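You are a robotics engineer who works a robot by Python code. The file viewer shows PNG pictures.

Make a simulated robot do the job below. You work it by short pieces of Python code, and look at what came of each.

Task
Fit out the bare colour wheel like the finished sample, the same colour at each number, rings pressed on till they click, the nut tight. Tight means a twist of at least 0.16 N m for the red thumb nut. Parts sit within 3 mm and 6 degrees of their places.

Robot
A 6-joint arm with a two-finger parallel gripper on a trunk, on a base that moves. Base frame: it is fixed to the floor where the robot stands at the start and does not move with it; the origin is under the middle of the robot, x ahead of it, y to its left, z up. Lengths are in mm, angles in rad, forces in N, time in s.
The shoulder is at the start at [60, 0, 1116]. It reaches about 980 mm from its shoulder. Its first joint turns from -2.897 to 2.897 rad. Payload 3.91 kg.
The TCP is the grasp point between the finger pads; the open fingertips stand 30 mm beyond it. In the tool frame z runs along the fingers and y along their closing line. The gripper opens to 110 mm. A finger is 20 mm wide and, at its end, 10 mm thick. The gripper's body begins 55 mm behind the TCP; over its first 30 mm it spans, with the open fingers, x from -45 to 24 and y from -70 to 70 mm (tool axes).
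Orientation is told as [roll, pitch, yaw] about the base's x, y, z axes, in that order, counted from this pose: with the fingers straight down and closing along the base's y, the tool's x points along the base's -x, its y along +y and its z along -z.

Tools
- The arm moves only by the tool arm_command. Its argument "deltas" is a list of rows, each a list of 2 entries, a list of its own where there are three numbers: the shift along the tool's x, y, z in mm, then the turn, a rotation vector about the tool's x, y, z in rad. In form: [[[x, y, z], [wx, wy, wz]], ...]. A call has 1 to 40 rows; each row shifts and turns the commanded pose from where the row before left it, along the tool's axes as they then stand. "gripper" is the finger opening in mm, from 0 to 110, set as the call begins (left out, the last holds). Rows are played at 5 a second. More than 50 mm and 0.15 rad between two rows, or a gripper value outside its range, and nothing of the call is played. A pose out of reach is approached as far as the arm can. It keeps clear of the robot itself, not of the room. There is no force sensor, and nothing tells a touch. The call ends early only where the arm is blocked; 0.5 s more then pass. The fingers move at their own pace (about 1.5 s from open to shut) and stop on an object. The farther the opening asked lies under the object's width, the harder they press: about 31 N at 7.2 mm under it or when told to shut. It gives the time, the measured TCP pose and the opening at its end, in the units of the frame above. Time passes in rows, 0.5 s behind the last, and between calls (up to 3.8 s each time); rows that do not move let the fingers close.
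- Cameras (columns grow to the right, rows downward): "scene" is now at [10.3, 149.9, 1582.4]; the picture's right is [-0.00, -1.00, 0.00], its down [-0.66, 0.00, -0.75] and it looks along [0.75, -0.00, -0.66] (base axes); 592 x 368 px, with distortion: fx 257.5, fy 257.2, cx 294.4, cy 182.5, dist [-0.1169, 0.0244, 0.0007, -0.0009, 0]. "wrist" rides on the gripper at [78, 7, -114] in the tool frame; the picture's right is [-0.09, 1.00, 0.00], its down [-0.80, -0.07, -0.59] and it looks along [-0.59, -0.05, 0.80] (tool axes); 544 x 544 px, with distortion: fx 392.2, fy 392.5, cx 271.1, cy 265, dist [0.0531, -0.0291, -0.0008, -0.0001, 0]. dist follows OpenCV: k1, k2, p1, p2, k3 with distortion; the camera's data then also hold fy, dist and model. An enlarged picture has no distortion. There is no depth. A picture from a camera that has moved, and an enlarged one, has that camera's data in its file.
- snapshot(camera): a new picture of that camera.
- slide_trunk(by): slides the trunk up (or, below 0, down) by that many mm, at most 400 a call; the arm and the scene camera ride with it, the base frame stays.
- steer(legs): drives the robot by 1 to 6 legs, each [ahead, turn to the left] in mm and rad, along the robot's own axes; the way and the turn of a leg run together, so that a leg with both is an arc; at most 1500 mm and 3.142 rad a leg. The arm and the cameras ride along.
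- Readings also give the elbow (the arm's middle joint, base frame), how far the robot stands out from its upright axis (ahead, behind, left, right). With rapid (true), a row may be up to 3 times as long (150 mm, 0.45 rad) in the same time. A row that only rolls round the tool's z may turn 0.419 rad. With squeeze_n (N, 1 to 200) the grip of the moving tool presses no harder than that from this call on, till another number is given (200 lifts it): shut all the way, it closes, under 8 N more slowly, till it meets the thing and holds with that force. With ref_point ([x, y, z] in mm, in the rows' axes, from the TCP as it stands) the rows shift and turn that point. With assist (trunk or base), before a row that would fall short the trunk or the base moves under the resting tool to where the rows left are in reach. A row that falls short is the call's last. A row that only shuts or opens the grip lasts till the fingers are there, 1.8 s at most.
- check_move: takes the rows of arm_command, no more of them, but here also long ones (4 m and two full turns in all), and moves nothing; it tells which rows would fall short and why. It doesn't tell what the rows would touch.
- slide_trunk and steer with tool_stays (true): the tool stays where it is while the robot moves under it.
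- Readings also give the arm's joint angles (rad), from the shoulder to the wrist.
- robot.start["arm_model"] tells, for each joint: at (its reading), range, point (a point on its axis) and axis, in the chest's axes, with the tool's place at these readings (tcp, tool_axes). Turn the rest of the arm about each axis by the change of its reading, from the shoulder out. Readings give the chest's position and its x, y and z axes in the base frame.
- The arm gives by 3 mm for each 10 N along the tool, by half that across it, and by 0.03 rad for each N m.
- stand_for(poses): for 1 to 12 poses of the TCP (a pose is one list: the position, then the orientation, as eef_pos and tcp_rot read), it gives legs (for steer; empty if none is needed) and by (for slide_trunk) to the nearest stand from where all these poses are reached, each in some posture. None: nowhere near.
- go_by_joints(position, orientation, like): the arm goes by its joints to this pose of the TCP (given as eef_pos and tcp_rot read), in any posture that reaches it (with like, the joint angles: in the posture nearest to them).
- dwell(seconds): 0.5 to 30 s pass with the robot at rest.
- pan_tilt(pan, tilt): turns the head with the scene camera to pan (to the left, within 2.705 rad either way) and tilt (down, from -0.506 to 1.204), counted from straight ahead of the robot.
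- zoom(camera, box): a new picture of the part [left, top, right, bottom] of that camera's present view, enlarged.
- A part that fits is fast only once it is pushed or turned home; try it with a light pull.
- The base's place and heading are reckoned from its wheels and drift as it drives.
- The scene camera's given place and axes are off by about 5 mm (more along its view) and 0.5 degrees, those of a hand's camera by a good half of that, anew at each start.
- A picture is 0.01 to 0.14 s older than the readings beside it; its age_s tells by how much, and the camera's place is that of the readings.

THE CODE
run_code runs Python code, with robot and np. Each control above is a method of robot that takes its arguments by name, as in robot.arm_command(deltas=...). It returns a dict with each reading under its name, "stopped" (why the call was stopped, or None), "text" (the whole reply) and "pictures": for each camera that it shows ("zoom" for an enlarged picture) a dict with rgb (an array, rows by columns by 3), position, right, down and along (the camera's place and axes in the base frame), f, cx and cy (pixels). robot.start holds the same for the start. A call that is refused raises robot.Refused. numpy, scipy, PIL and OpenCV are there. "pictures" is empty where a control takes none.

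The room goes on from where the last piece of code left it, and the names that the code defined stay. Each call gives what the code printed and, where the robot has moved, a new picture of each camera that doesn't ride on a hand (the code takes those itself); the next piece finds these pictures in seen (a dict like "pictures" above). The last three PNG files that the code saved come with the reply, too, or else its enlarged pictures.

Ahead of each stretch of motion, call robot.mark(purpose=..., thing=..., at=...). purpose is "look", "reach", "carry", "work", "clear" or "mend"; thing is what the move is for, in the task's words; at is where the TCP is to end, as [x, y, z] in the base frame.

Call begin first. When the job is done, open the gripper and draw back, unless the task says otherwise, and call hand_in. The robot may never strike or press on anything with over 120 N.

Request:
begin()

```text
The code runs in /workdir/runs/start0.
time: 0.0
eef_pos: [432.6, -231.3, 1241.8]
tcp_rot: [-0.001, -0.001, 0.0]
gripper_width: 110.0
joint angles: [0.557, 0.087, 0.0, 1.758, 0.0, 1.295, -0.555]
elbow: [119.9, -35.1, 1510.8]
trunk travel left (down, up): [-541.0, 69.0]
robot x, y, heading: [-1.9, -1.5, 0.005]
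stands out: [487.0, 260.0, 263.0, 302.0]
chest position: [-0.2, 0.6, 1115.9]
chest axes: [[1.0, 0.0, -0.0001], [0.0, 1.0, 0.0], [0.0001, 0.0, 1.0]]
head pan, tilt: [-0.002, 0.724]
at 0 s; pictures: scene
```

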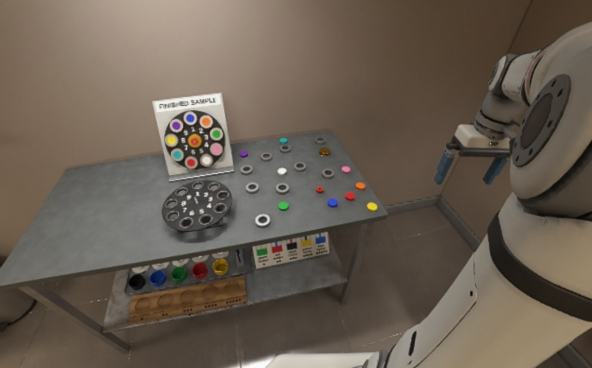

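```python
import json
from PIL import Image
print({k:v for k,v in robot.start.items() if k not in('pictures','text')})
def save(p,name): Image.fromarray(p['rgb']).save(name)
r=robot.zoom(camera='scene',box=[145,85,245,185]); z1=r['pictures']['zoom']; print(r['text']); print(z1['rgb'].shape,{k:v for k,v in z1.items() if k!='rgb'})
r=robot.zoom(camera='scene',box=[150,165,250,250]); z2=r['pictures']['zoom']
r=robot.zoom(camera='scene',box=[230,125,390,235]); z3=r['pictures']['zoom']
```

```text
{'stopped': None, 'time': 0.0, 'eef_pos': [432.6, -231.3, 1241.8], 'tcp_rot': [-0.001, -0.001, 0.0], 'gripper_width': 110.0, 'joint angles': [0.557, 0.087, 0.0, 1.758, 0.0, 1.295, -0.555], 'elbow': [119.9, -35.1, 1510.8], 'trunk travel left (down, up)': [-541.0, 69.0], 'robot x, y, heading': [-1.9, -1.5, 0.005], 'stands out': [487.0, 260.0, 263.0, 302.0], 'chest position': [-0.2, 0.6, 1115.9], 'chest axes': [[1.0, 0.0, -0.0001], [0.0, 1.0, 0.0], [0.0001, 0.0, 1.0]], 'head pan, tilt': [-0.002, 0.724], 'arm_model': {'at': [0.55589, 0.08779, 0.0, 1.75807, -0.00017, 1.29591, -0.55589], 'range': [[-2.86234, 2.86234], [-1.46608, 2.05949], [0.0, 0.0], [0.03491, 2.56563], [-2.86234, 2.86234], [-2.00713, 2.00713], [-3.00197, 3.00197]], 'point': [[59.9, 0.0, -159.8], [59.9, 0.0, 0.2], [68.9, -5.6, 119.7], [121.7, -38.4, 395.3], [227.2, -103.9, 399.5], [432.9, -231.7, 331.2], [432.9, -231.7, 261.2]], 'axis': [[0.0001, 0.0, -1.0], [0.5277, 0.8494, 0.0], [0.0, 0.0, 0.0], [0.5277, 0.8494, 0.0], [0.8175, -0.5079, -0.2715], [0.5277, 0.8494, 0.0], [0.0, 0.0, -1.0]], 'slides': [False, False, False, False, False, False, False], 'tcp': [432.9, -231.7, 126.2], 'tool_axes': [[-1.0, 0.0, 0.0], [0.0, 1.0, 0.0], [0.0, 0.0, -1.0]]}}
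3.52 times; it has an f, cx and cy of its own
(373, 592, 3) {'position': array([  10.3,  149.9, 1582.4]), 'right': array([-0.0013, -1.    ,  0.    ]), 'down': array([-0.6621,  0.0008, -0.7494]), 'along': array([ 0.7494, -0.001 , -0.6621]), 'f': 906.6, 'cx': 661.4, 'cy': 364.0, 'age_s': 0.092}
at 0 s; pictures: 002_zoom.png, 003_zoom.png, 004_zoom.png
```

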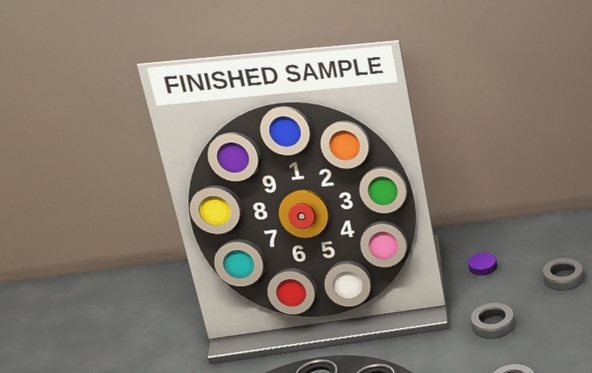

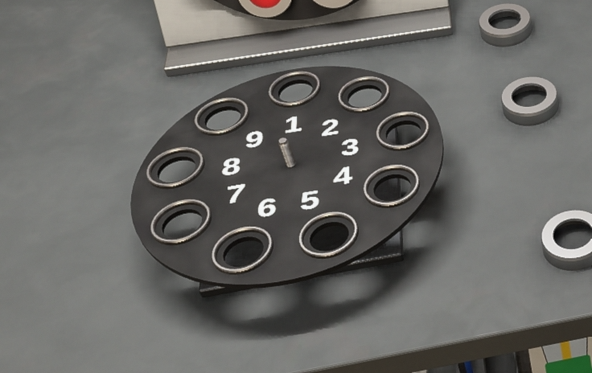

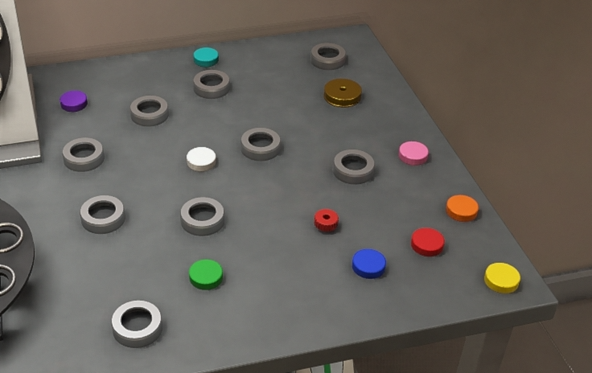

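```python
r=robot.zoom(camera='scene',box=[160,105,235,175]); 
r=robot.zoom(camera='scene',box=[155,175,240,245]); 
r=robot.zoom(camera='scene',box=[295,140,375,200]); 
print(r['text'])
```

```text
6.12 times; it has an f, cx and cy of its own
at 0 s; pictures: 005_zoom.png, 006_zoom.png, 007_zoom.png
```

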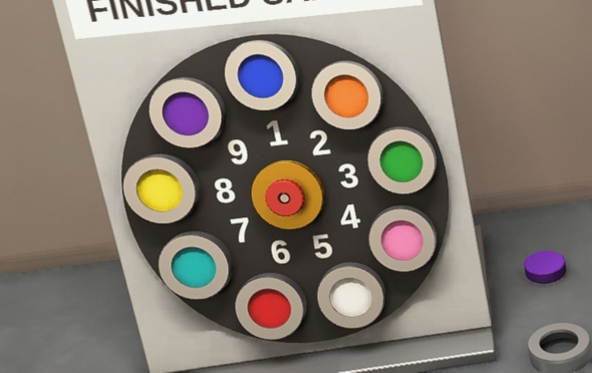

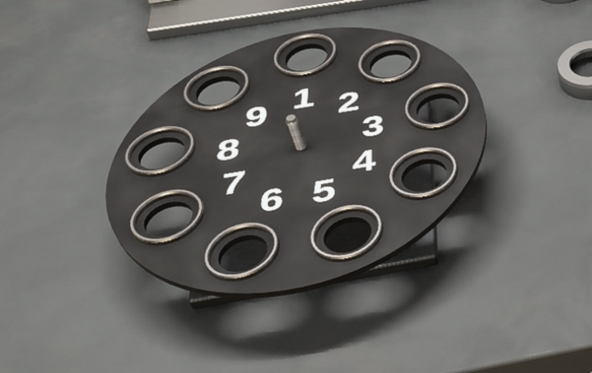

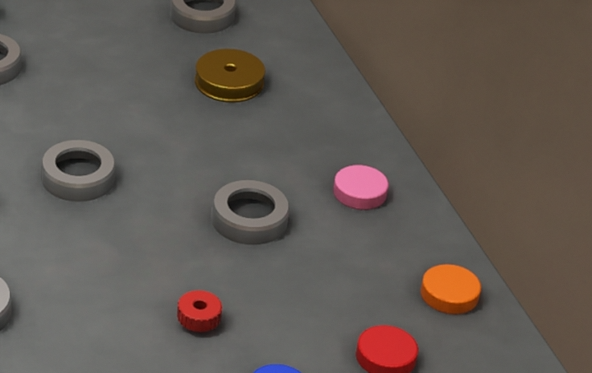

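```python
r=robot.snapshot(camera='wrist'); w0=r['pictures']['wrist']; print(r['text']); print({k:v for k,v in w0.items() if k!='rgb'})
save(w0,'w0.png')
r=robot.snapshot(camera='scene'); s0=r['pictures']['scene'];print({k:v for k,v in s0.items() if k!='rgb'})
import os; print(os.listdir('.'))
```

```text
taken
{'position': array([ 353.6, -224.5, 1354.3]), 'right': array([ 0.0895,  0.996 , -0.0013]), 'down': array([ 0.801 , -0.0712,  0.5945]), 'along': array([ 0.592 , -0.0543, -0.8042]), 'f': 392.2, 'cx': 271.1, 'cy': 265.0, 'fy': 392.5, 'dist': array([ 0.0531, -0.0291, -0.0008, -0.0001,  0.    ]), 'model': 'radial', 'age_s': 0.094}
{'position': array([  10.3,  149.9, 1582.4]), 'right': array([-0.0013, -1.    ,  0.    ]), 'down': array([-0.6621,  0.0008, -0.7494]), 'along': array([ 0.7494, -0.001 , -0.6621]), 'f': 257.5, 'cx': 294.4, 'cy': 182.5, 'fy': 257.2, 'dist': array([-0.1169,  0.0244,  0.0007, -0.0009,  0.    ]), 'model': 'radial', 'age_s': 0.092}
['now.json', '.link', '.new', '.mark', '.shown', 'printed.txt', 'w0.png', 'pics']
at 0 s; pictures: w0.png
```

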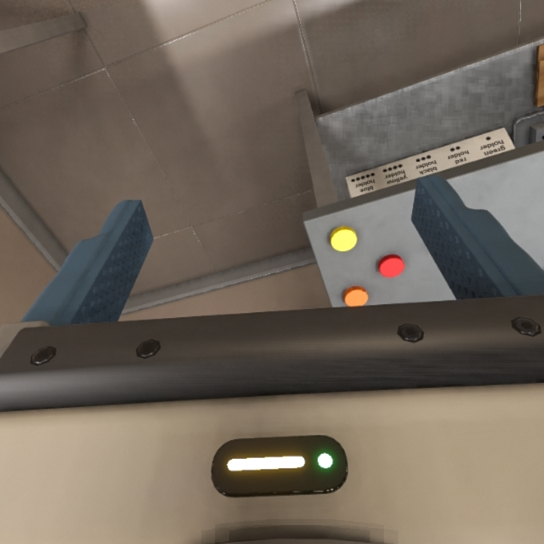

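```python
import cv2
def KD(p):
    K=np.array([[p['f'],0,p['cx']],[0,p.get('fy',p['f']),p['cy']],[0,0,1.]])
    return K,np.array(p.get('dist',np.zeros(5)),float)
def Rcam(p):
    R=np.array([p['right'],p['down'],p['along']],float).T
    U,S,Vt=np.linalg.svd(R); return U@Vt
def ray(p,uv):
    K,D=KD(p)
    uv=np.array(uv,float).reshape(-1,1,2)
    n=cv2.undistortPointsIter(uv,K,D,None,None,(3,100,1e-10)).reshape(-1,2)
    d=np.c_[n,np.ones(len(n))]@Rcam(p).T
    return d/np.linalg.norm(d,axis=1,keepdims=True)
def onz(p,uv,z):
    d=ray(p,uv); o=np.array(p['position'],float)
    P=o+d*((z-o[2])/d[:,2])[:,None]
    return P[0] if len(P)==1 else P
def proj(p,X):
    K,D=KD(p); X=np.array(X,float).reshape(-1,3)
    Xc=(X-np.array(p['position']))@Rcam(p)
    uv=cv2.projectPoints(Xc,np.zeros(3),np.zeros(3),K,D)[0].reshape(-1,2)
    return uv[0] if len(uv)==1 else uv
def tri(obs):
    A=np.zeros((3,3));b=np.zeros(3)
    for p,uv in obs:
        d=ray(p,uv)[0];M=np.eye(3)-np.outer(d,d);A+=M;b+=M@np.array(p['position'])
    X=np.linalg.solve(A,b)
    return X,[np.round(proj(p,X)-uv,1) for p,uv in obs]
z3=robot.zoom(camera='scene',box=[230,125,390,235])['pictures']['zoom']
for n,a,b in [('y',(502,275),(343,239)),('r',(427,239),(391,266)),('o',(462,205.5),(356,297.5)),('corner',(556,303),(304,220))]:
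    print(n,tri([(z3,a),(w0,b)]))
r=robot.zoom(camera='wrist',box=[290,130,544,320]); wz=r['pictures']['zoom']
r=robot.zoom(camera='scene',box=[100,225,340,330])
```

```text
y (array([ 674.29607725, -147.44220227,  871.40223577]), [array([0.9, 2. ]), array([0.7, 1.5])])
r (array([733.64941754, -72.4132225 , 868.84860663]), [array([1., 3.]), array([0.9, 2.2])])
o (array([ 790.51828399, -124.33943063,  871.73170599]), [array([0.7, 2.4]), array([0.6, 1.8])])
corner (array([ 642.85479783, -202.5903421 ,  860.46611999]), [array([0.8, 1.4]), array([0.6, 1. ])])
at 0 s; pictures: 010_zoom.png, 011_zoom.png, 012_zoom.png
```

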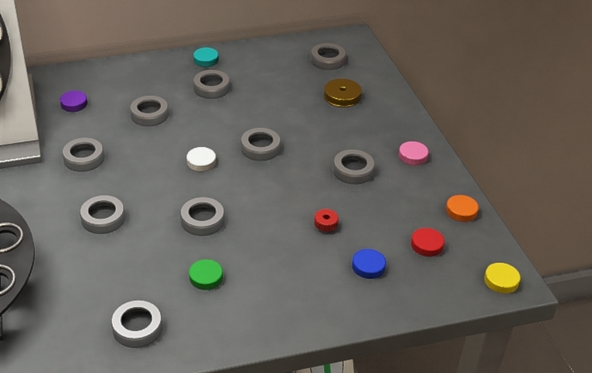

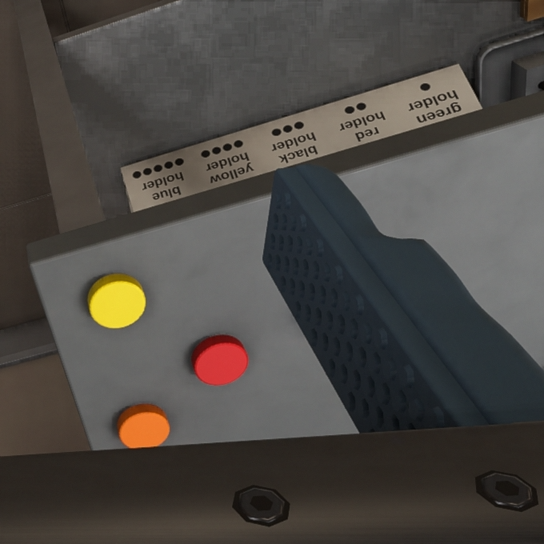

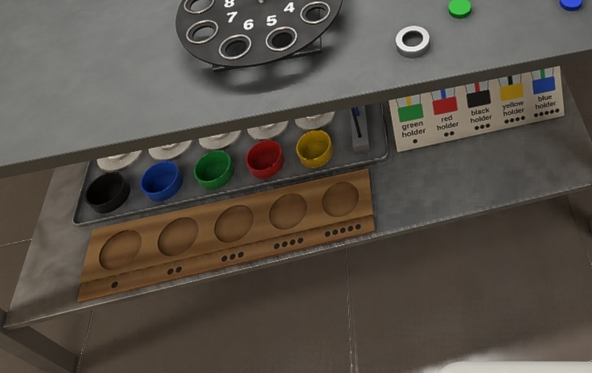

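```python
np.set_printoptions(precision=1,suppress=True,linewidth=150)
discs_px=dict(purple=(73.5,98.5),teal=(205.5,54.5),white=(201,156),pink=(413.5,150.5),orange=(462,205.5),red=(427,239),blue=(369,260.5),yellow=(502,275),green=(205.5,271))
rings_px=[(328,52),(211,80),(149,106.5),(83,150),(260,140),(354,162),(102,209.5),(202,211.5),(136,318)]
for k,v in discs_px.items(): print(k,onz(z3,v,870))
for v in rings_px: print('ring',onz(z3,v,873))
print('washer',onz(z3,(342.5,88.5),873),'nut',onz(z3,(326,216.5),873))
for v in [(556,303),(364,24)]: print('corner',onz(z3,v,860))
for v in [(67,169),(0,270),(5,285),(232,246),(387,214),(330,129)]: print('corner',onz(s0,v,860))
z2=robot.zoom(camera='scene',box=[155,175,240,245])['pictures']['zoom']
sock_px={1:(305,54),2:(389,60),3:(436,104),4:(422.5,172),5:(346.5,231),6:(241.5,250),7:(166.5,216),8:(159,150),9:(216,87)}
for z in (880,900,920,940):
    P=np.array([onz(z2,v,z) for v in sock_px.values()]); c=P.mean(0); print(z,c,np.linalg.norm(P-c,axis=1))
print(onz(z2,(191,305),860),onz(z2,(437,263),860))
for v in [(149,39),]: print(onz(z2,v,860))
z1=robot.zoom(camera='scene',box=[145,85,245,185])['pictures']['zoom']
print('sample base',onz(z1,(209,362),860),onz(z1,(449,329),860),onz(z1,(436,240),860))
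```

```text
purple [1028.3  392.3  870. ]
teal [1146.3  204.9  870. ]
white [895.5 203.2 870. ]
pink [906.9 -81.4 870. ]
orange [ 796.9 -125.1  870. ]
red [737.5 -71.7 870. ]
blue [702.    1.4 870. ]
yellow [ 678.8 -147.7  870. ]
green [685.5 190.7 870. ]
ring [1148.5   14.9  873. ]
ring [1071.3  194.3  873. ]
ring [1004.1  280.9  873. ]
ring [904.7 361.1 873. ]
ring [926.2 124.2 873. ]
ring [878.9   1.4 873. ]
ring [786.8 321.3 873. ]
ring [783.  197.9 873. ]
ring [613.  263.5 873. ]
washer [1048.9    1.3  873. ] nut [773.8  46.1 873. ]
corner [ 645.3 -202.5  860. ]
corner [1255.7  -53.8  860. ]
corner [ 932.  1276.5  860. ]
corner [ 383.6 1143.4  860. ]
corner [ 333.  1077.6  860. ]
corner [507. 358. 860.]
corner [ 647.6 -201.1  860. ]
corner [1280.8  -51.2  860. ]
880 [690.6 524.2 880. ] [101.3 101.6 101.  101.4 101.5 101.5 101.3 101.6 101.8]
900 [671.2 513.5 900. ] [98.4 98.7 98.1 98.5 98.6 98.6 98.4 98.7 98.9]
920 [651.8 502.8 920. ] [95.5 95.8 95.3 95.6 95.7 95.8 95.5 95.8 96. ]
940 [632.5 492.2 940. ] [92.7 92.9 92.4 92.7 92.9 92.9 92.6 92.9 93.1]
[558.6 564.5 860. ] [594.3 406.2 860. ]
[829.9 693.9 860. ]
sample base [832.3 694.6 860. ] [894.8 416.  860. ] [1095.   469.4  860. ]
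at 0 s; pictures: 013_zoom.png, 014_zoom.png
```

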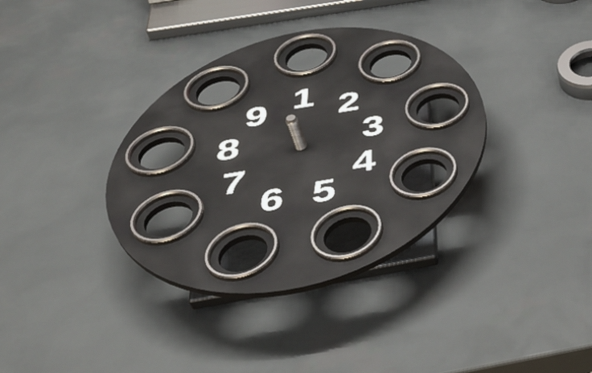

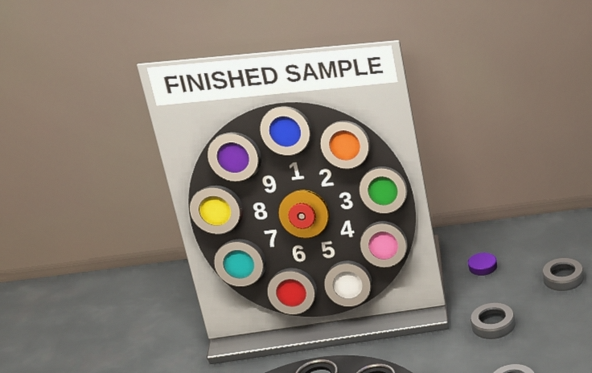

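```python
poses=[[1148,15,892,0,0,0],[1146,205,892,0,0,0],[679,-148,892,0,0,0],[1028,392,892,0,0,0],[613,263,892,0,0,0],[650,600,950,0,0,0],[560,500,950,0,0,0],[1148,15,960,0,0,0]]
r=robot.stand_for(poses=poses); print(r)
r=robot.stand_for(poses=poses[2:7]+[[1049,1,892,0,0,0],[1071,194,892,0,0,0]]); print(r)
# shelf
wz_pts=[(57,40)]
zs=robot.zoom(camera='scene',box=[100,225,380,368])['pictures']['zoom']
zs2=robot.zoom(camera='scene',box=[220,300,440,368])['pictures']['zoom']
```

```text
{'stopped': None, 'text': 'legs: None\nby: None', 'legs': None, 'by': None, 'pictures': {}}
{'stopped': None, 'text': 'legs: [[0.0, 0.244], [309.2, 0.0], [0.0, 0.017]]\nby: 0.0', 'legs': [[0.0, 0.244], [309.2, 0.0], [0.0, 0.017]], 'by': 0.0, 'pictures': {}}
at 0 s; pictures: scene, 017_zoom.png, 018_zoom.png
```

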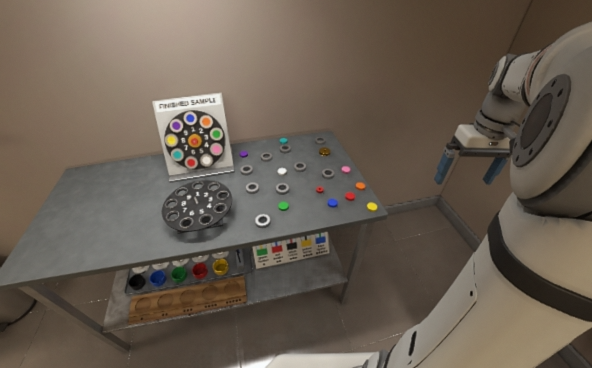

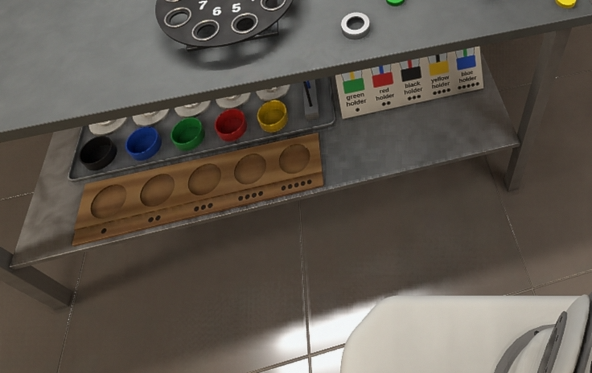

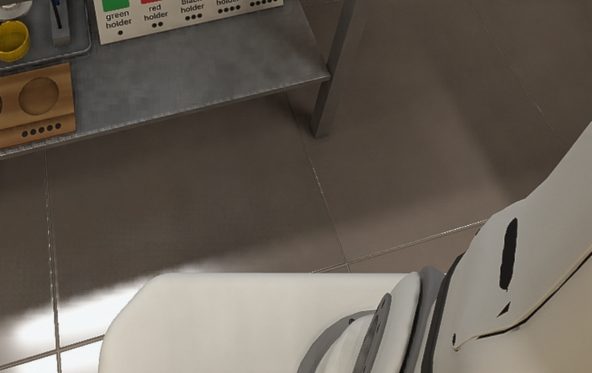

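```python
th=0.243; n=np.array([np.cos(th),np.sin(th),0]); t=np.array([-np.sin(th),np.cos(th),0])
def nt(P): P=np.array(P); return np.array([P@n,P@t,P[2]])
f=onz(zs2,(316,137),0); print('leg foot',f,nt(f))
f=onz(zs,(70,307),0); print('leg foot L',f,nt(f))
for z in (200,250,300,350,400): print(z,nt(onz(zs2,(329,76),z)),nt(onz(zs,(10,266),z)))
print('edge',nt(onz(z3,(556,303),860)),nt(onz(z3,(250,358),860)),nt(onz(zs,(0,133),860)))
for z in (200,300,400,800,900,956,1000): print(z,onz(zs2,(162,273),z),onz(zs2,(420,273),z),onz(zs2,(102,340),z))
for k,v in discs_px.items(): print(k,nt(onz(z3,v,870)))
for v in rings_px: print('ring',nt(onz(z3,v,873)))
print(nt([654,504,917]))
for P in [[[1148,15,892,0,0,0]],[[1146,205,892,0,0,0]],[[1148,15,892,0,0,0],[1146,205,892,0,0,0]],[[1148,15,892,0,0,0],[1146,205,892,0,0,0],[650,600,950,0,0,0]],[[1148,15,892,0,-0.3,0],[1146,205,892,0,-0.3,0.2],[650,600,950,0,0,0]]]:
    print(robot.stand_for(poses=P)['text'])
```

```text
leg foot [ 668.  -143.1    0. ] [ 614.  -299.7    0. ]
leg foot L [ 365.4 1076.     0. ] [613.6 956.5   0. ]
200 [ 662.1 -324.1  200. ] [ 669.9 1020.2  200. ]
250 [ 639.8 -307.2  250. ] [647.3 988.4 250. ]
300 [ 617.5 -290.3  300. ] [624.8 956.7 300. ]
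350 [ 595.2 -273.4  350. ] [602.2 925.  350. ]
400 [ 572.9 -256.5  400. ] [579.6 893.3 400. ]
edge [ 577.6 -351.8  860. ] [586.4  -0.5 860. ] [580.5 682.5 860. ]
200 [342.  211.7 200. ] [ 341.4 -262.3  200. ] [245.  311.3 200. ]
300 [318.  207.2 300. ] [ 317.4 -232.5  300. ] [228.  299.6 300. ]
400 [294.  202.8 400. ] [ 293.5 -202.6  400. ] [211.  287.9 400. ]
800 [198.  184.9 800. ] [197.7 -83.4 800. ] [143.1 241.2 800. ]
900 [174.  180.4 900. ] [173.7 -53.6 900. ] [126.1 229.6 900. ]
956 [160.6 177.9 956. ] [160.3 -36.9 956. ] [116.6 223.  956. ]
1000 [ 150.   175.9 1000. ] [ 149.8  -23.7 1000. ] [ 109.2  217.9 1000. ]
purple [1092.5  133.3  870. ]
teal [1161.9  -77.   870. ]
white [918.1 -18.3 870. ]
pink [ 860.7 -297.2  870. ]
orange [ 743.4 -313.1  870. ]
red [ 698.6 -247.1  870. ]
blue [ 681.7 -167.5  870. ]
yellow [ 623.3 -306.7  870. ]
green [711.2  20.2 870. ]
ring [1118.3 -261.9  873. ]
ring [1086.6  -69.2  873. ]
ring [1042.2   31.   873. ]
ring [965.  132.8 873. ]
ring [ 928.9 -102.3  873. ]
ring [ 853.5 -210.1  873. ]
ring [841.  122.6 873. ]
ring [807.6   3.7 873. ]
ring [658.4 108.2 873. ]
[756.1 331.8 917. ]
legs: [[0.0, -0.588], [811.2, 0.0], [0.0, 0.588]]
by: 0.0
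legs: [[0.0, -0.367], [1044.6, 0.0], [0.0, 0.628]]
by: 0.0
legs: [[0.0, -0.367], [1044.6, 0.0], [0.0, 0.628]]
by: 0.0
legs: None
by: None
legs: None
by: None
at 0 s; pictures: scene
```

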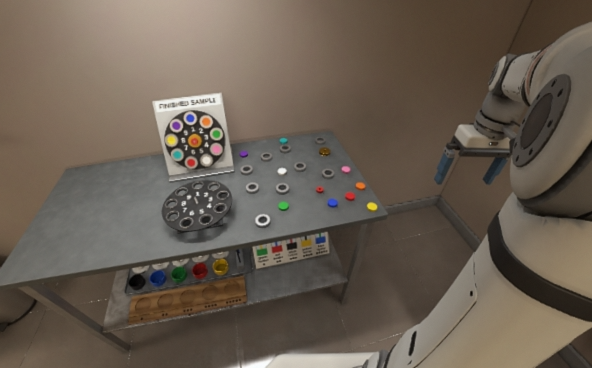

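```python
from scipy.spatial.transform import Rotation as Rot
def fromnt(a,b,z): return a*n+b*t+np.array([0,0,z])
for a in (1060,1090,1110,1130,1150):
    print(a,robot.stand_for(poses=[list(fromnt(a,0,892))+[0,0,th]])['text'].replace('\n',' '))
for pit in (-0.2,-0.3,-0.4,-0.5):
    print(pit,robot.stand_for(poses=[[1148,15,892,0,pit,-0.1],[1146,205,892,0,pit,0.15],[650,600,950,0,0,0.9],[1028,392,892,0,0,0.4]])['text'].replace('\n',' '))
```

```text
1060 legs: [[0.0, 0.464], [335.4, 0.0], [0.0, -0.202]] by: 0.0
1090 legs: [[0.0, 0.464], [335.4, 0.0], [0.0, -0.202]] by: 0.0
1110 legs: [[0.0, -0.367], [1044.6, 0.0], [0.0, 0.628]] by: 0.0
1130 legs: [[0.0, -0.367], [1044.6, 0.0], [0.0, 0.628]] by: 0.0
1150 legs: [[0.0, -0.367], [1044.6, 0.0], [0.0, 0.628]] by: 0.0
-0.2 legs: None by: None
-0.3 legs: None by: None
-0.4 legs: [[0.0, 0.464], [335.4, 0.0], [0.0, -0.202]] by: 0.0
-0.5 legs: [[0.0, 0.464], [335.4, 0.0], [0.0, -0.202]] by: 0.0
at 0 s; pictures: scene
```

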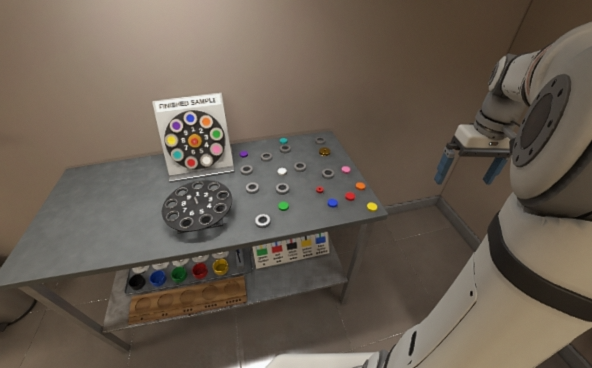

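```python
goal=fromnt(328,-65,0)
phi=0.243
# straight leg L1 then arc L2
chord=goal[1]/np.sin(phi/2); L2=chord*(phi/2)/np.sin(phi/2); L1=goal[0]-chord*np.cos(phi/2)
print(goal,L1,L2)
Rz=Rot.from_euler('z',phi).as_matrix()
robot.mark(purpose='reach',thing='the colour wheel and its parts',at=[float(v) for v in goal+Rz@np.array([432.6,-231.3,1241.8])])
r=robot.steer(legs=[[float(L1),0],[float(L2),phi]]); print(r['text']); last=r
```

```text
[334.   15.8   0. ] 204.3443294456083 130.94409223609387
time: 3.5
eef_pos: [810.5, -112.8, 1241.5]
tcp_rot: [0.001, 0.001, 0.25]
gripper_width: 110.0
joint angles: [0.557, 0.089, 0.0, 1.756, 0.0, 1.297, -0.557]
elbow: [461.2, -0.8, 1508.8]
trunk travel left (down, up): [-541.0, 69.0]
robot x, y, heading: [335.6, 8.6, 0.25]
stands out: [486.0, 260.0, 263.0, 302.0]
chest position: [333.7, 6.3, 1115.2]
chest axes: [[0.9691, 0.2468, 0.0002], [-0.2468, 0.9691, -0.0001], [-0.0002, 0.0, 1.0]]
head pan, tilt: [-0.002, 0.724]
at 3 s; pictures: scene
```

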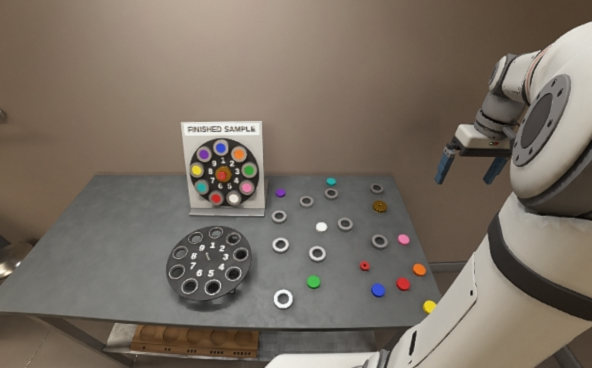

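```python
s1=seen['scene']; print({k:v for k,v in s1.items() if k!='rgb'})
def zm(cam,box): return robot.zoom(camera=cam,box=[float(b) for b in box])['pictures']['zoom']
a1=zm('scene',[155,220,265,310])
a2=zm('scene',[262,168,412,262])
w1=robot.snapshot(camera='wrist')['pictures']['wrist']
save(a1,'a1.png');save(a2,'a2.png');save(w1,'w1.png')
```

```text
{'position': array([ 305.8,  153.7, 1582.4]), 'right': array([ 0.2, -1. ,  0. ]), 'down': array([-0.6, -0.2, -0.7]), 'along': array([ 0.7,  0.2, -0.7]), 'f': 257.5, 'cx': 294.4, 'cy': 182.5, 'fy': 257.2, 'dist': array([-0.1,  0. ,  0. , -0. ,  0. ]), 'model': 'radial', 'age_s': 0.085}
at 3 s; pictures: a1.png, a2.png, w1.png
```

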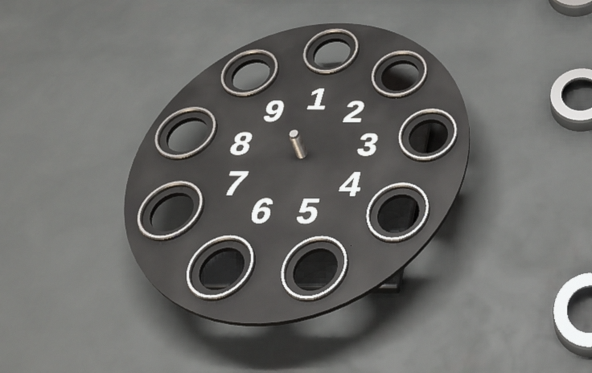

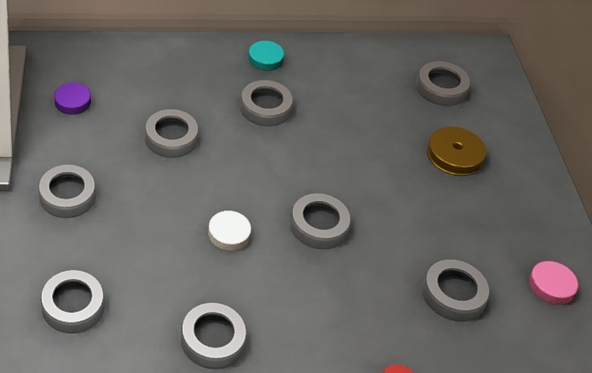

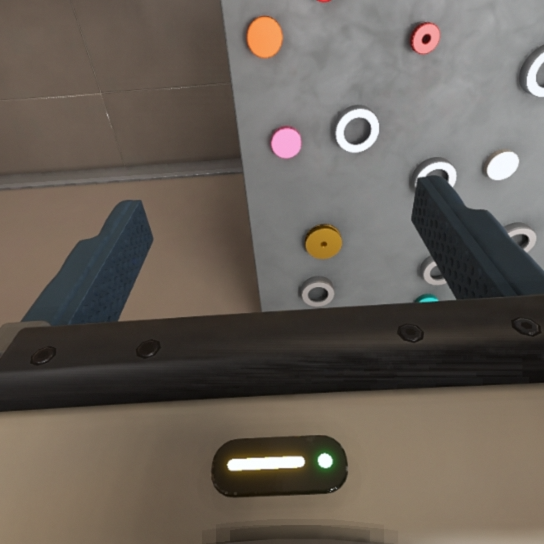

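```python
np.set_printoptions(precision=2,suppress=True,linewidth=150)
def zat(cam,p,X,half):
    uv=proj(p,X); H,W=p['rgb'].shape[:2]
    hx=half; hy=half*H/W
    u=min(max(uv[0],hx),W-hx); v=min(max(uv[1],hy),H-hy)
    return zm(cam,[u-hx,v-hy,u+hx,v+hy])
b1=zm('scene',[195,262,255,300]); b2=zm('scene',[262,275,332,315]); b3=zm('wrist',[320,10,450,160])
print(b1['f'],b2['f'],b3['f'])
def up(p,name,k=2): Image.fromarray(p['rgb']).resize((p['rgb'].shape[1]*k,p['rgb'].shape[0]*k),Image.BICUBIC).save(name)
up(b1,'b1.png');up(b2,'b2.png');up(b3,'b3.png')
```

```text
2294.4 2107.8 1455.2
at 3 s; pictures: b1.png, b2.png, b3.png
```

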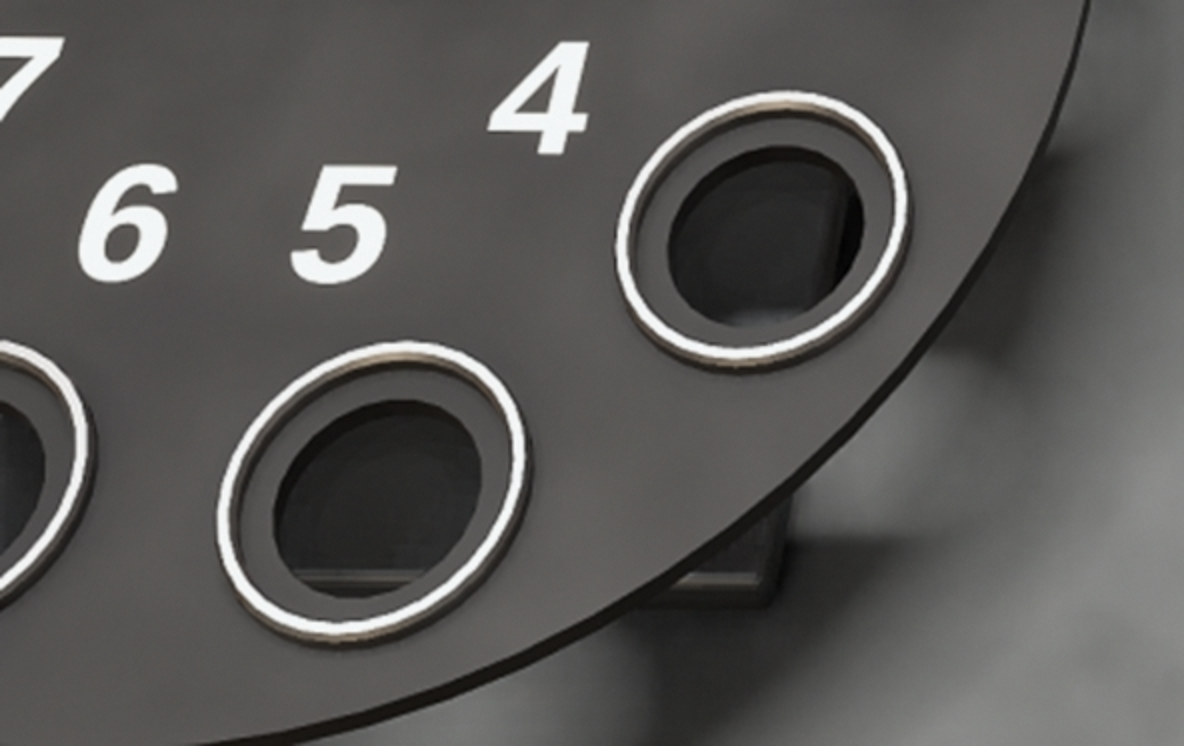

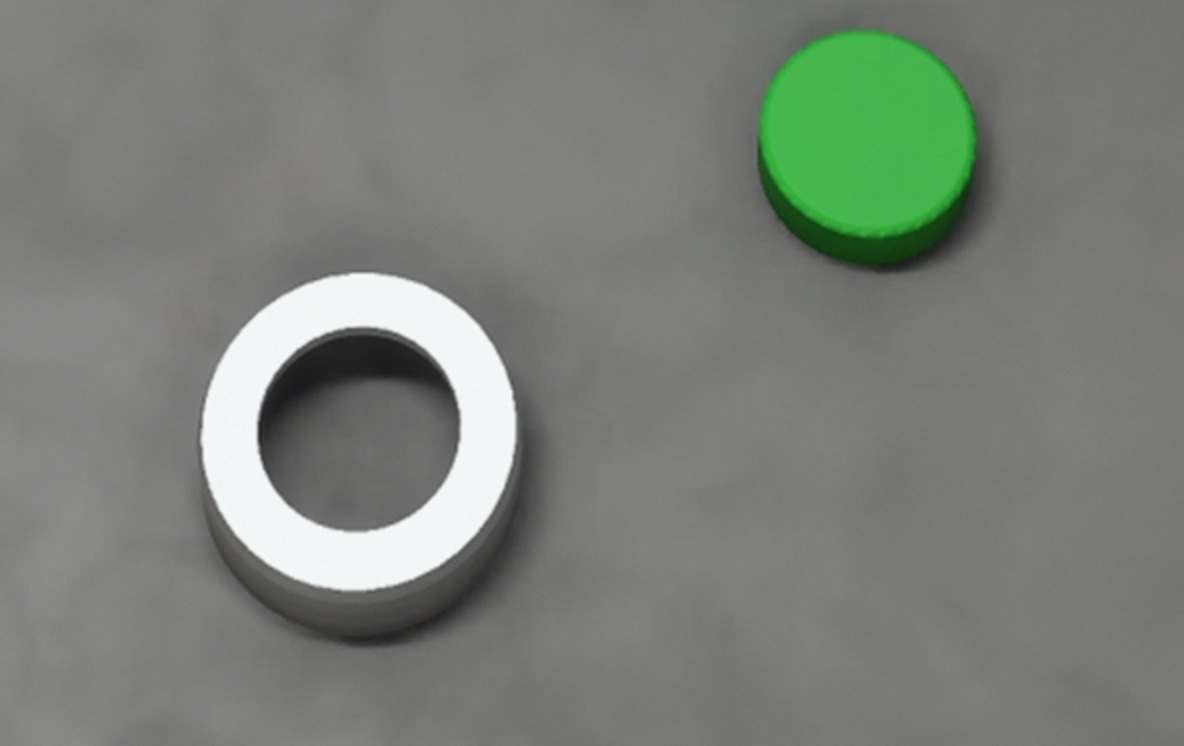

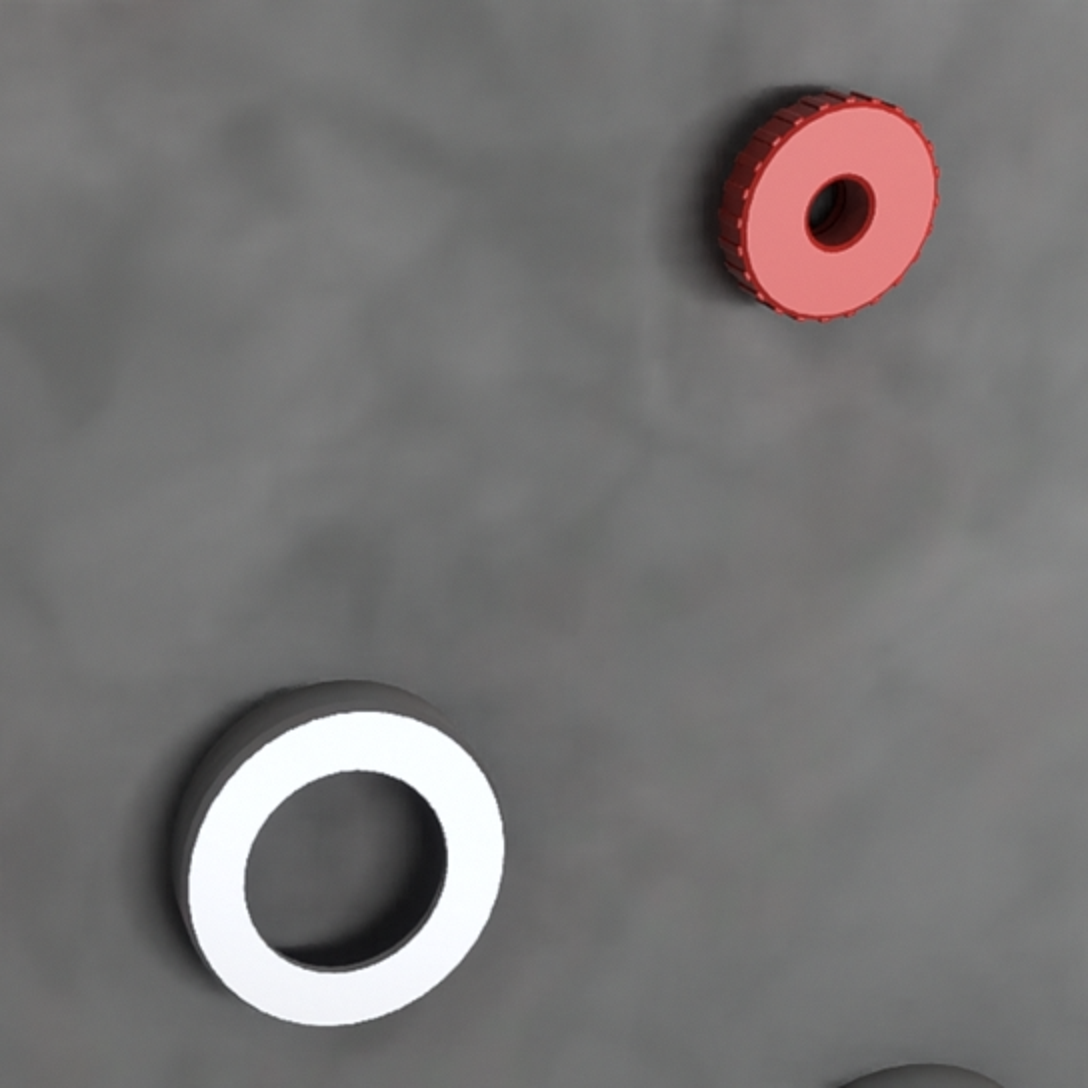

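```python
from scipy.ndimage import map_coordinates, gaussian_filter1d, gaussian_filter
from scipy.optimize import least_squares
def circ(c,r,ang,R=None):
    P=np.c_[r*np.cos(ang),r*np.sin(ang),np.zeros(len(ang))]
    if R is not None: P=P@R.T
    return P+np.array(c,float)
def edges(p,c,r,dr,ang,mode='any',R=None,chan=None,minG=0):
    img=p['rgb'].astype(float)
    if chan is not None: img=chan(img)[...,None]
    rs=np.linspace(r-dr,r+dr,81)
    P=np.concatenate([circ(c,rr,ang,R) for rr in rs]); uv=proj(p,P)
    H,W=img.shape[:2]
    ok=((uv[:,0]>1)&(uv[:,0]<W-2)&(uv[:,1]>1)&(uv[:,1]<H-2)).reshape(len(rs),-1).all(0)
    V=np.stack([map_coordinates(img[...,k],[uv[:,1],uv[:,0]],order=1,mode='nearest') for k in range(img.shape[2])],-1).reshape(len(rs),len(ang),-1)
    U=uv.reshape(len(rs),len(ang),2); pxstep=np.linalg.norm(U[-1]-U[0],axis=1).mean()/80
    G=gaussian_filter1d(V,max(0.7/pxstep,1),axis=0,order=1,mode='nearest')/pxstep
    if mode=='any': g=np.linalg.norm(G,axis=2)
    elif mode=='down': g=-G.mean(2)
    elif mode=='up': g=G.mean(2)
    elif mode=='ridge': g=gaussian_filter1d(V.mean(2),max(1.5/pxstep,1),axis=0,mode='nearest')
    i=np.argmax(g[1:-1],0)+1; j=np.arange(len(ang))
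    a,b,cc=g[i-1,j],g[i,j],g[i+1,j]; off=np.clip(0.5*(a-cc)/(a-2*b+cc-1e-9),-1,1)
    rr=rs[i]+off*(rs[1]-rs[0])
    ok&=(i>1)&(i<79)&(b>minG)
    Q=np.c_[rr*np.cos(ang),rr*np.sin(ang),0*rr]
    if R is not None: Q=Q@R.T
    return (Q+np.array(c,float))[ok],b[ok]
def fitc(p,c,r,dr=3,mode='any',ang=None,fixr=False,chan=None,R=None,its=3,minG=1):
    c=np.array(c,float)
    if ang is None: ang=np.linspace(0,2*np.pi,120,endpoint=False)
    Rm=np.eye(3) if R is None else R
    for it in range(its):
        Q,g=edges(p,c,r,dr,ang,mode,R,chan,minG)
        if len(Q)<8: return dict(c=c,r=r,rms=9,n=0,Q=Q,p=p,frac=0)
        q=((Q-c)@Rm)[:,:2]
        f=lambda x:np.linalg.norm(q-x[:2],axis=1)-(r if fixr else x[2])
        x=np.array([0,0,r]) if not fixr else np.zeros(2)
        for sc in (1.0,0.3,0.12): x=least_squares(f,x,loss='cauchy',f_scale=sc).x
        res=f(x); c=c+Rm@np.array([x[0],x[1],0]); r=r if fixr else x[2]
        dr=max(dr*0.55,0.8)
    inl=np.abs(res)<0.35
    return dict(c=c,r=r,rms=float(np.sqrt((res[inl]**2).mean())),n=int(inl.sum()),frac=inl.sum()/len(ang),Q=Q[inl],p=p)
def ov(p,items,name=None,k=2,pts=()):
    im=cv2.resize(p['rgb'],None,fx=k,fy=k,interpolation=cv2.INTER_CUBIC)
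    for it in items:
        c,r=it[0],it[1]; R=it[2] if len(it)>2 else None
        for u,v in proj(p,circ(c,r,np.linspace(0,2*np.pi,60,endpoint=False),R)):
            if abs(u)<5000 and abs(v)<5000: cv2.circle(im,(int(round((u+.5)*k-.5)),int(round((v+.5)*k-.5))),1,(255,0,255),-1)
    for X in pts:
        u,v=proj(p,X); cv2.drawMarker(im,(int(round((u+.5)*k-.5)),int(round((v+.5)*k-.5))),(0,255,0),cv2.MARKER_CROSS,10,1)
    if name: Image.fromarray(im).save(name)
    return im
def show(f): return 'c=%s r=%.2f rms=%.2f frac=%.2f'%(f['c'],f['r'],f['rms'],f['frac'])
# rough places from the scene picture
S=dict(purple=(280.5,192),teal=(331,180.5),white=(321.5,226.5),pink=(404,238.5),orange=(419.5,269),red=(403.5,283.5),blue=(377.5,289.5),yellow=(430,306),green=(313.5,281.5),
 r1=(376.5,187.5),r2=(331.5,192.5),r3=(306.5,200.5),r4=(279,215.5),r5=(345.5,223),r6=(379.5,240.5),r7=(280.5,244),r8=(317.5,253),r9=(283.5,297.5),washer=(379.5,205.5),nut=(364.5,265.5))
part={k:onz(s1,v,871) for k,v in S.items()}
Wp=dict(orange=(265,37),pink=(286,142.5),r6=(357,130),nut=(426.5,38.5),washer=(323.5,242.5),r1=(317,292),white=(503,165))
for k,v in Wp.items(): print(k,part[k],tri([(s1,S[k]),(w1,v)]))
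ZS={k:zat('scene',s1,part[k],40) for k in part}
ZW={k:zat('wrist',w1,onz(w1,v,871),45) for k,v in Wp.items()}
print(ZS['blue']['f'],ZW['pink']['f'])
f=fitc(b2,onz(b2,(179.5,215.5),873),24); print(show(f)); g=fitc(b2,f['c'],15.5); print(show(g))
h=fitc(b2,onz(b2,(433,66),870),17.5); print(show(h))
ov(b2,[(f['c'],f['r']),(g['c'],g['r']),(h['c'],h['r']),(f['c']-[0,0,13],f['r']+.3),(h['c']-[0,0,10],h['r'])],'o.png');
```

```text
orange [ 787.6  -126.83  871.  ] (array([ 788.94, -124.46,  871.56]), [array([-0.7, -0.6]), array([-1.9, -2.2])])
pink [898.05 -83.66 871.  ] (array([894.14, -81.1 , 876.74]), [array([-0.2, -0.2]), array([-0.5, -0.7])])
r6 [870.36   0.08 871.  ] (array([867.11,   1.11, 875.29]), [array([-0., -0.]), array([-0.1, -0.1])])
nut [762.55  44.67 871.  ] (array([764.45,  45.7 , 870.23]), [array([-0.3, -0.5]), array([-0.8, -1.5])])
washer [1037.65    1.78  871.  ] (array([1032.66,    1.73,  873.99]), [array([0.2, 0.4]), array([0.5, 1. ])])
r1 [1139.94   14.6   871.  ] (array([1126.58,   14.5 ,  877.58]), [array([0.3, 1. ]), array([0.9, 2.4])])
white [883.69 201.84 871.  ] (array([885.3 , 201.29, 867.14]), [array([0.2, 0.4]), array([0.5, 1. ])])
1698.5 2377.7
c=[601.16 260.9  873.  ] r=26.23 rms=0.05 frac=1.00
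c=[601.15 260.9  873.  ] r=16.94 rms=0.04 frac=1.00
c=[674.48 188.52 870.  ] r=19.17 rms=0.09 frac=0.97
at 3 s; pictures: o.png
```

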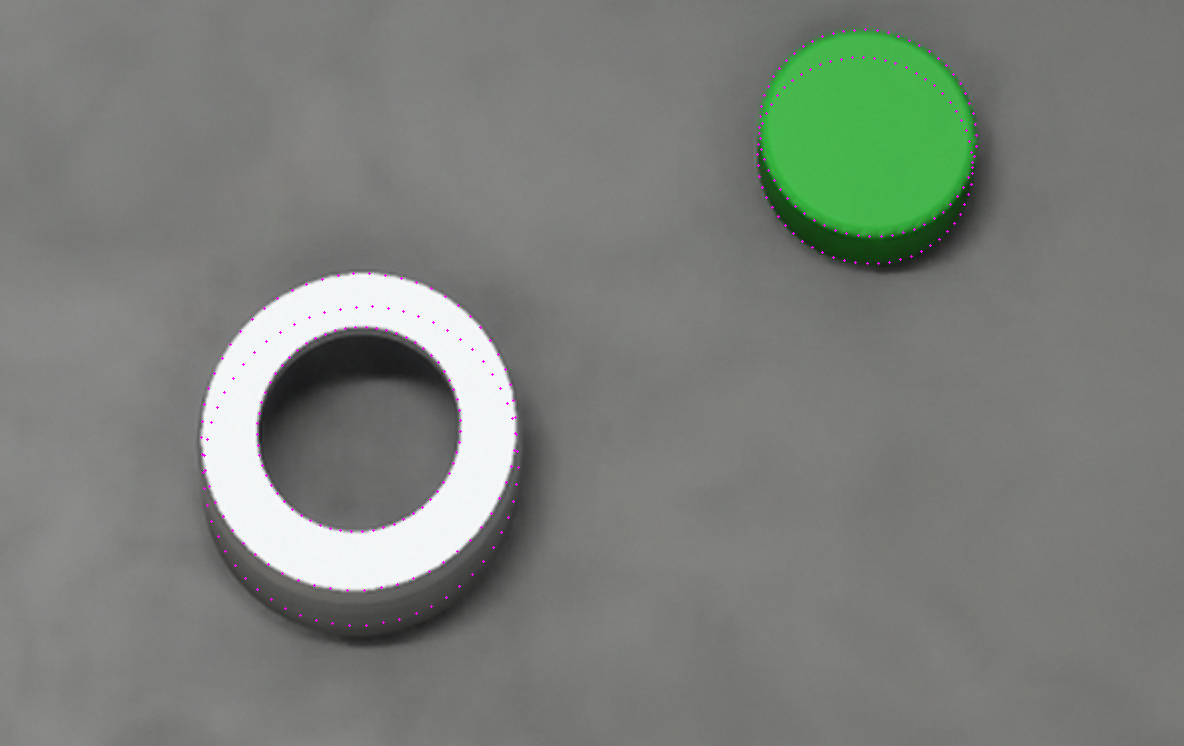

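```python
FS={};FW={}
def fitpart(p,k,c):
    c=np.array(c,float)
    if k[0]=='r' and k[1].isdigit():
        f=fitc(p,c,17,5,mode='up'); f=fitc(p,f['c'],17,1.5,mode='up')
    elif k=='washer': f=fitc(p,c,27,4)
    elif k=='nut': f=fitc(p,c,15,3)
    else: f=fitc(p,c,19,4)
    return f
ims=[]
for k in part:
    z=875 if (k[0]=='r' and k[1].isdigit()) or k in('washer','nut') else 871
    f=fitpart(ZS[k],k,onz(s1,S[k],z)); FS[k]=f; print(k,show(f))
    im=ov(ZS[k],[(f['c'],f['r'])],k=1); u,v=proj(ZS[k],f['c']).astype(int)
    im=np.pad(im,((100,100),(100,100),(0,0)))[v:v+200,u:u+200]; ims.append(im)
Image.fromarray(np.vstack([np.hstack(ims[i:i+5]) for i in range(0,20,5)])).save('o.png')
ims=[]
for k in Wp:
    z=FS[k]['c'][2]
    f=fitpart(ZW[k],k,onz(w1,Wp[k],z)); FW[k]=f; print('W',k,show(f), tri([(ZS[k],proj(ZS[k],FS[k]['c'])),(ZW[k],proj(ZW[k],f['c']))]))
    im=ov(ZW[k],[(f['c'],f['r'])],k=1); u,v=proj(ZW[k],f['c']).astype(int)
    im=np.pad(im,((150,150),(150,150),(0,0)))[v:v+300,u:u+300]; ims.append(im)
ims.append(ims[0]*0)
Image.fromarray(np.vstack([np.hstack(ims[i:i+4]) for i in range(0,8,4)])).save('o2.png')
sp={1:(331,51),2:(399,73),3:(428,134),4:(398,211),5:(314.5,268),6:(221,268),7:(170,210),8:(186,133),9:(250,73)}
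ZK={};FK={}
for k,v in sp.items():
    c=onz(a1,v,917); ZK[k]=zat('scene',s1,c,40)
    FK[k]=fitc(ZK[k],c,22,3,mode='ridge'); print(k,show(FK[k]))
P=np.array([FK[k]['c'] for k in sp]); print(P.mean(0),np.linalg.norm(P-P.mean(0),axis=1))
```

```text
purple c=[1016.04  390.78  871.  ] r=19.18 rms=0.13 frac=0.82
teal c=[1133.65  203.06  871.  ] r=19.23 rms=0.12 frac=0.88
white c=[883.23 201.57 871.  ] r=19.23 rms=0.10 frac=1.00
pink c=[896.23 -82.52 871.  ] r=19.15 rms=0.08 frac=1.00
orange c=[ 786.84 -126.63  871.  ] r=19.12 rms=0.08 frac=1.00
red c=[727.15 -74.   871.  ] r=19.08 rms=0.08 frac=0.99
blue c=[691.42  -0.23 871.  ] r=19.11 rms=0.09 frac=0.97
yellow c=[ 669.04 -149.58  871.  ] r=19.14 rms=0.08 frac=0.68
green c=[673.93 188.41 871.  ] r=19.18 rms=0.09 frac=0.93
r1 c=[1132.88   14.41  875.  ] r=15.48 rms=0.15 frac=0.68
r2 c=[1058.32  192.46  875.  ] r=16.96 rms=0.07 frac=1.00
r3 c=[989.76 279.09 875.  ] r=15.72 rms=0.17 frac=0.73
r4 c=[891.59 359.31 875.  ] r=16.97 rms=0.08 frac=1.00
r5 c=[914.56 122.19 875.  ] r=16.92 rms=0.08 frac=1.00
r6 c=[866.68   0.62 875.  ] r=16.92 rms=0.07 frac=1.00
r7 c=[774.1  319.17 875.  ] r=16.91 rms=0.05 frac=1.00
r8 c=[770.58 195.93 875.  ] r=16.92 rms=0.06 frac=1.00
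r9 c=[600.32 260.66 875.  ] r=16.87 rms=0.05 frac=1.00
washer c=[1034.61    0.67  875.  ] r=27.27 rms=0.14 frac=0.98
nut c=[760.92  44.59 875.  ] r=14.25 rms=0.13 frac=0.87
W orange c=[ 791.45 -122.54  871.  ] r=18.73 rms=0.09 frac=0.93 (array([ 789.9 , -124.96,  869.27]), [array([-5.9, -4.8]), array([-12.1, -13.8])])
W pink c=[897.99 -79.17 871.  ] r=18.67 rms=0.09 frac=0.98 (array([895.98, -80.69, 873.14]), [array([-2.6, -3. ]), array([-5.2, -7.2])])
W r6 c=[868.77   2.22 875.  ] r=16.53 rms=0.02 frac=1.00 (array([867.91,   1.32, 874.86]), [array([-1.6, -2.2]), array([-3.2, -5.2])])
W nut c=[765.73  45.31 875.  ] r=13.16 rms=0.02 frac=1.00 (array([764.83,  45.2 , 871.21]), [array([-2.6, -3.5]), array([-5.3, -9. ])])
W washer c=[1033.15    1.25  875.  ] r=26.35 rms=0.15 frac=0.88 (array([1032.24,    0.96,  876.93]), [array([0.3, 0.5]), array([0.6, 1.2])])
W r1 c=[1129.29   15.35  875.  ] r=16.50 rms=0.04 frac=1.00 (array([1127.32,   14.85,  878.67]), [array([0.5, 1.5]), array([1.2, 3.3])])
W white c=[884.44 197.83 871.  ] r=18.72 rms=0.07 frac=0.94 (array([886.42, 201.55, 866.26]), [array([0.5, 1.2]), array([1.2, 2.6])])
1 c=[736.6  525.22 917.  ] r=21.44 rms=0.10 frac=0.84
2 c=[729.37 460.06 917.  ] r=21.42 rms=0.12 frac=0.91
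3 c=[681.99 414.43 917.  ] r=21.41 rms=0.10 frac=0.99
4 c=[616.58 410.25 917.  ] r=21.38 rms=0.08 frac=1.00
5 c=[563.73 448.89 917.  ] r=21.38 rms=0.07 frac=1.00
6 c=[548.14 512.5  917.  ] r=21.40 rms=0.07 frac=1.00
7 c=[577.22 571.4  917.  ] r=21.41 rms=0.08 frac=0.96
8 c=[637.15 598.14 917.  ] r=21.42 rms=0.12 frac=0.93
9 c=[700.29 579.8  917.  ] r=21.44 rms=0.11 frac=0.86
[643.45 502.3  917.  ] [95.93 95.74 95.95 95.89 95.96 95.86 95.72 96.05 96.11]
at 3 s; pictures: o.png, o2.png
```

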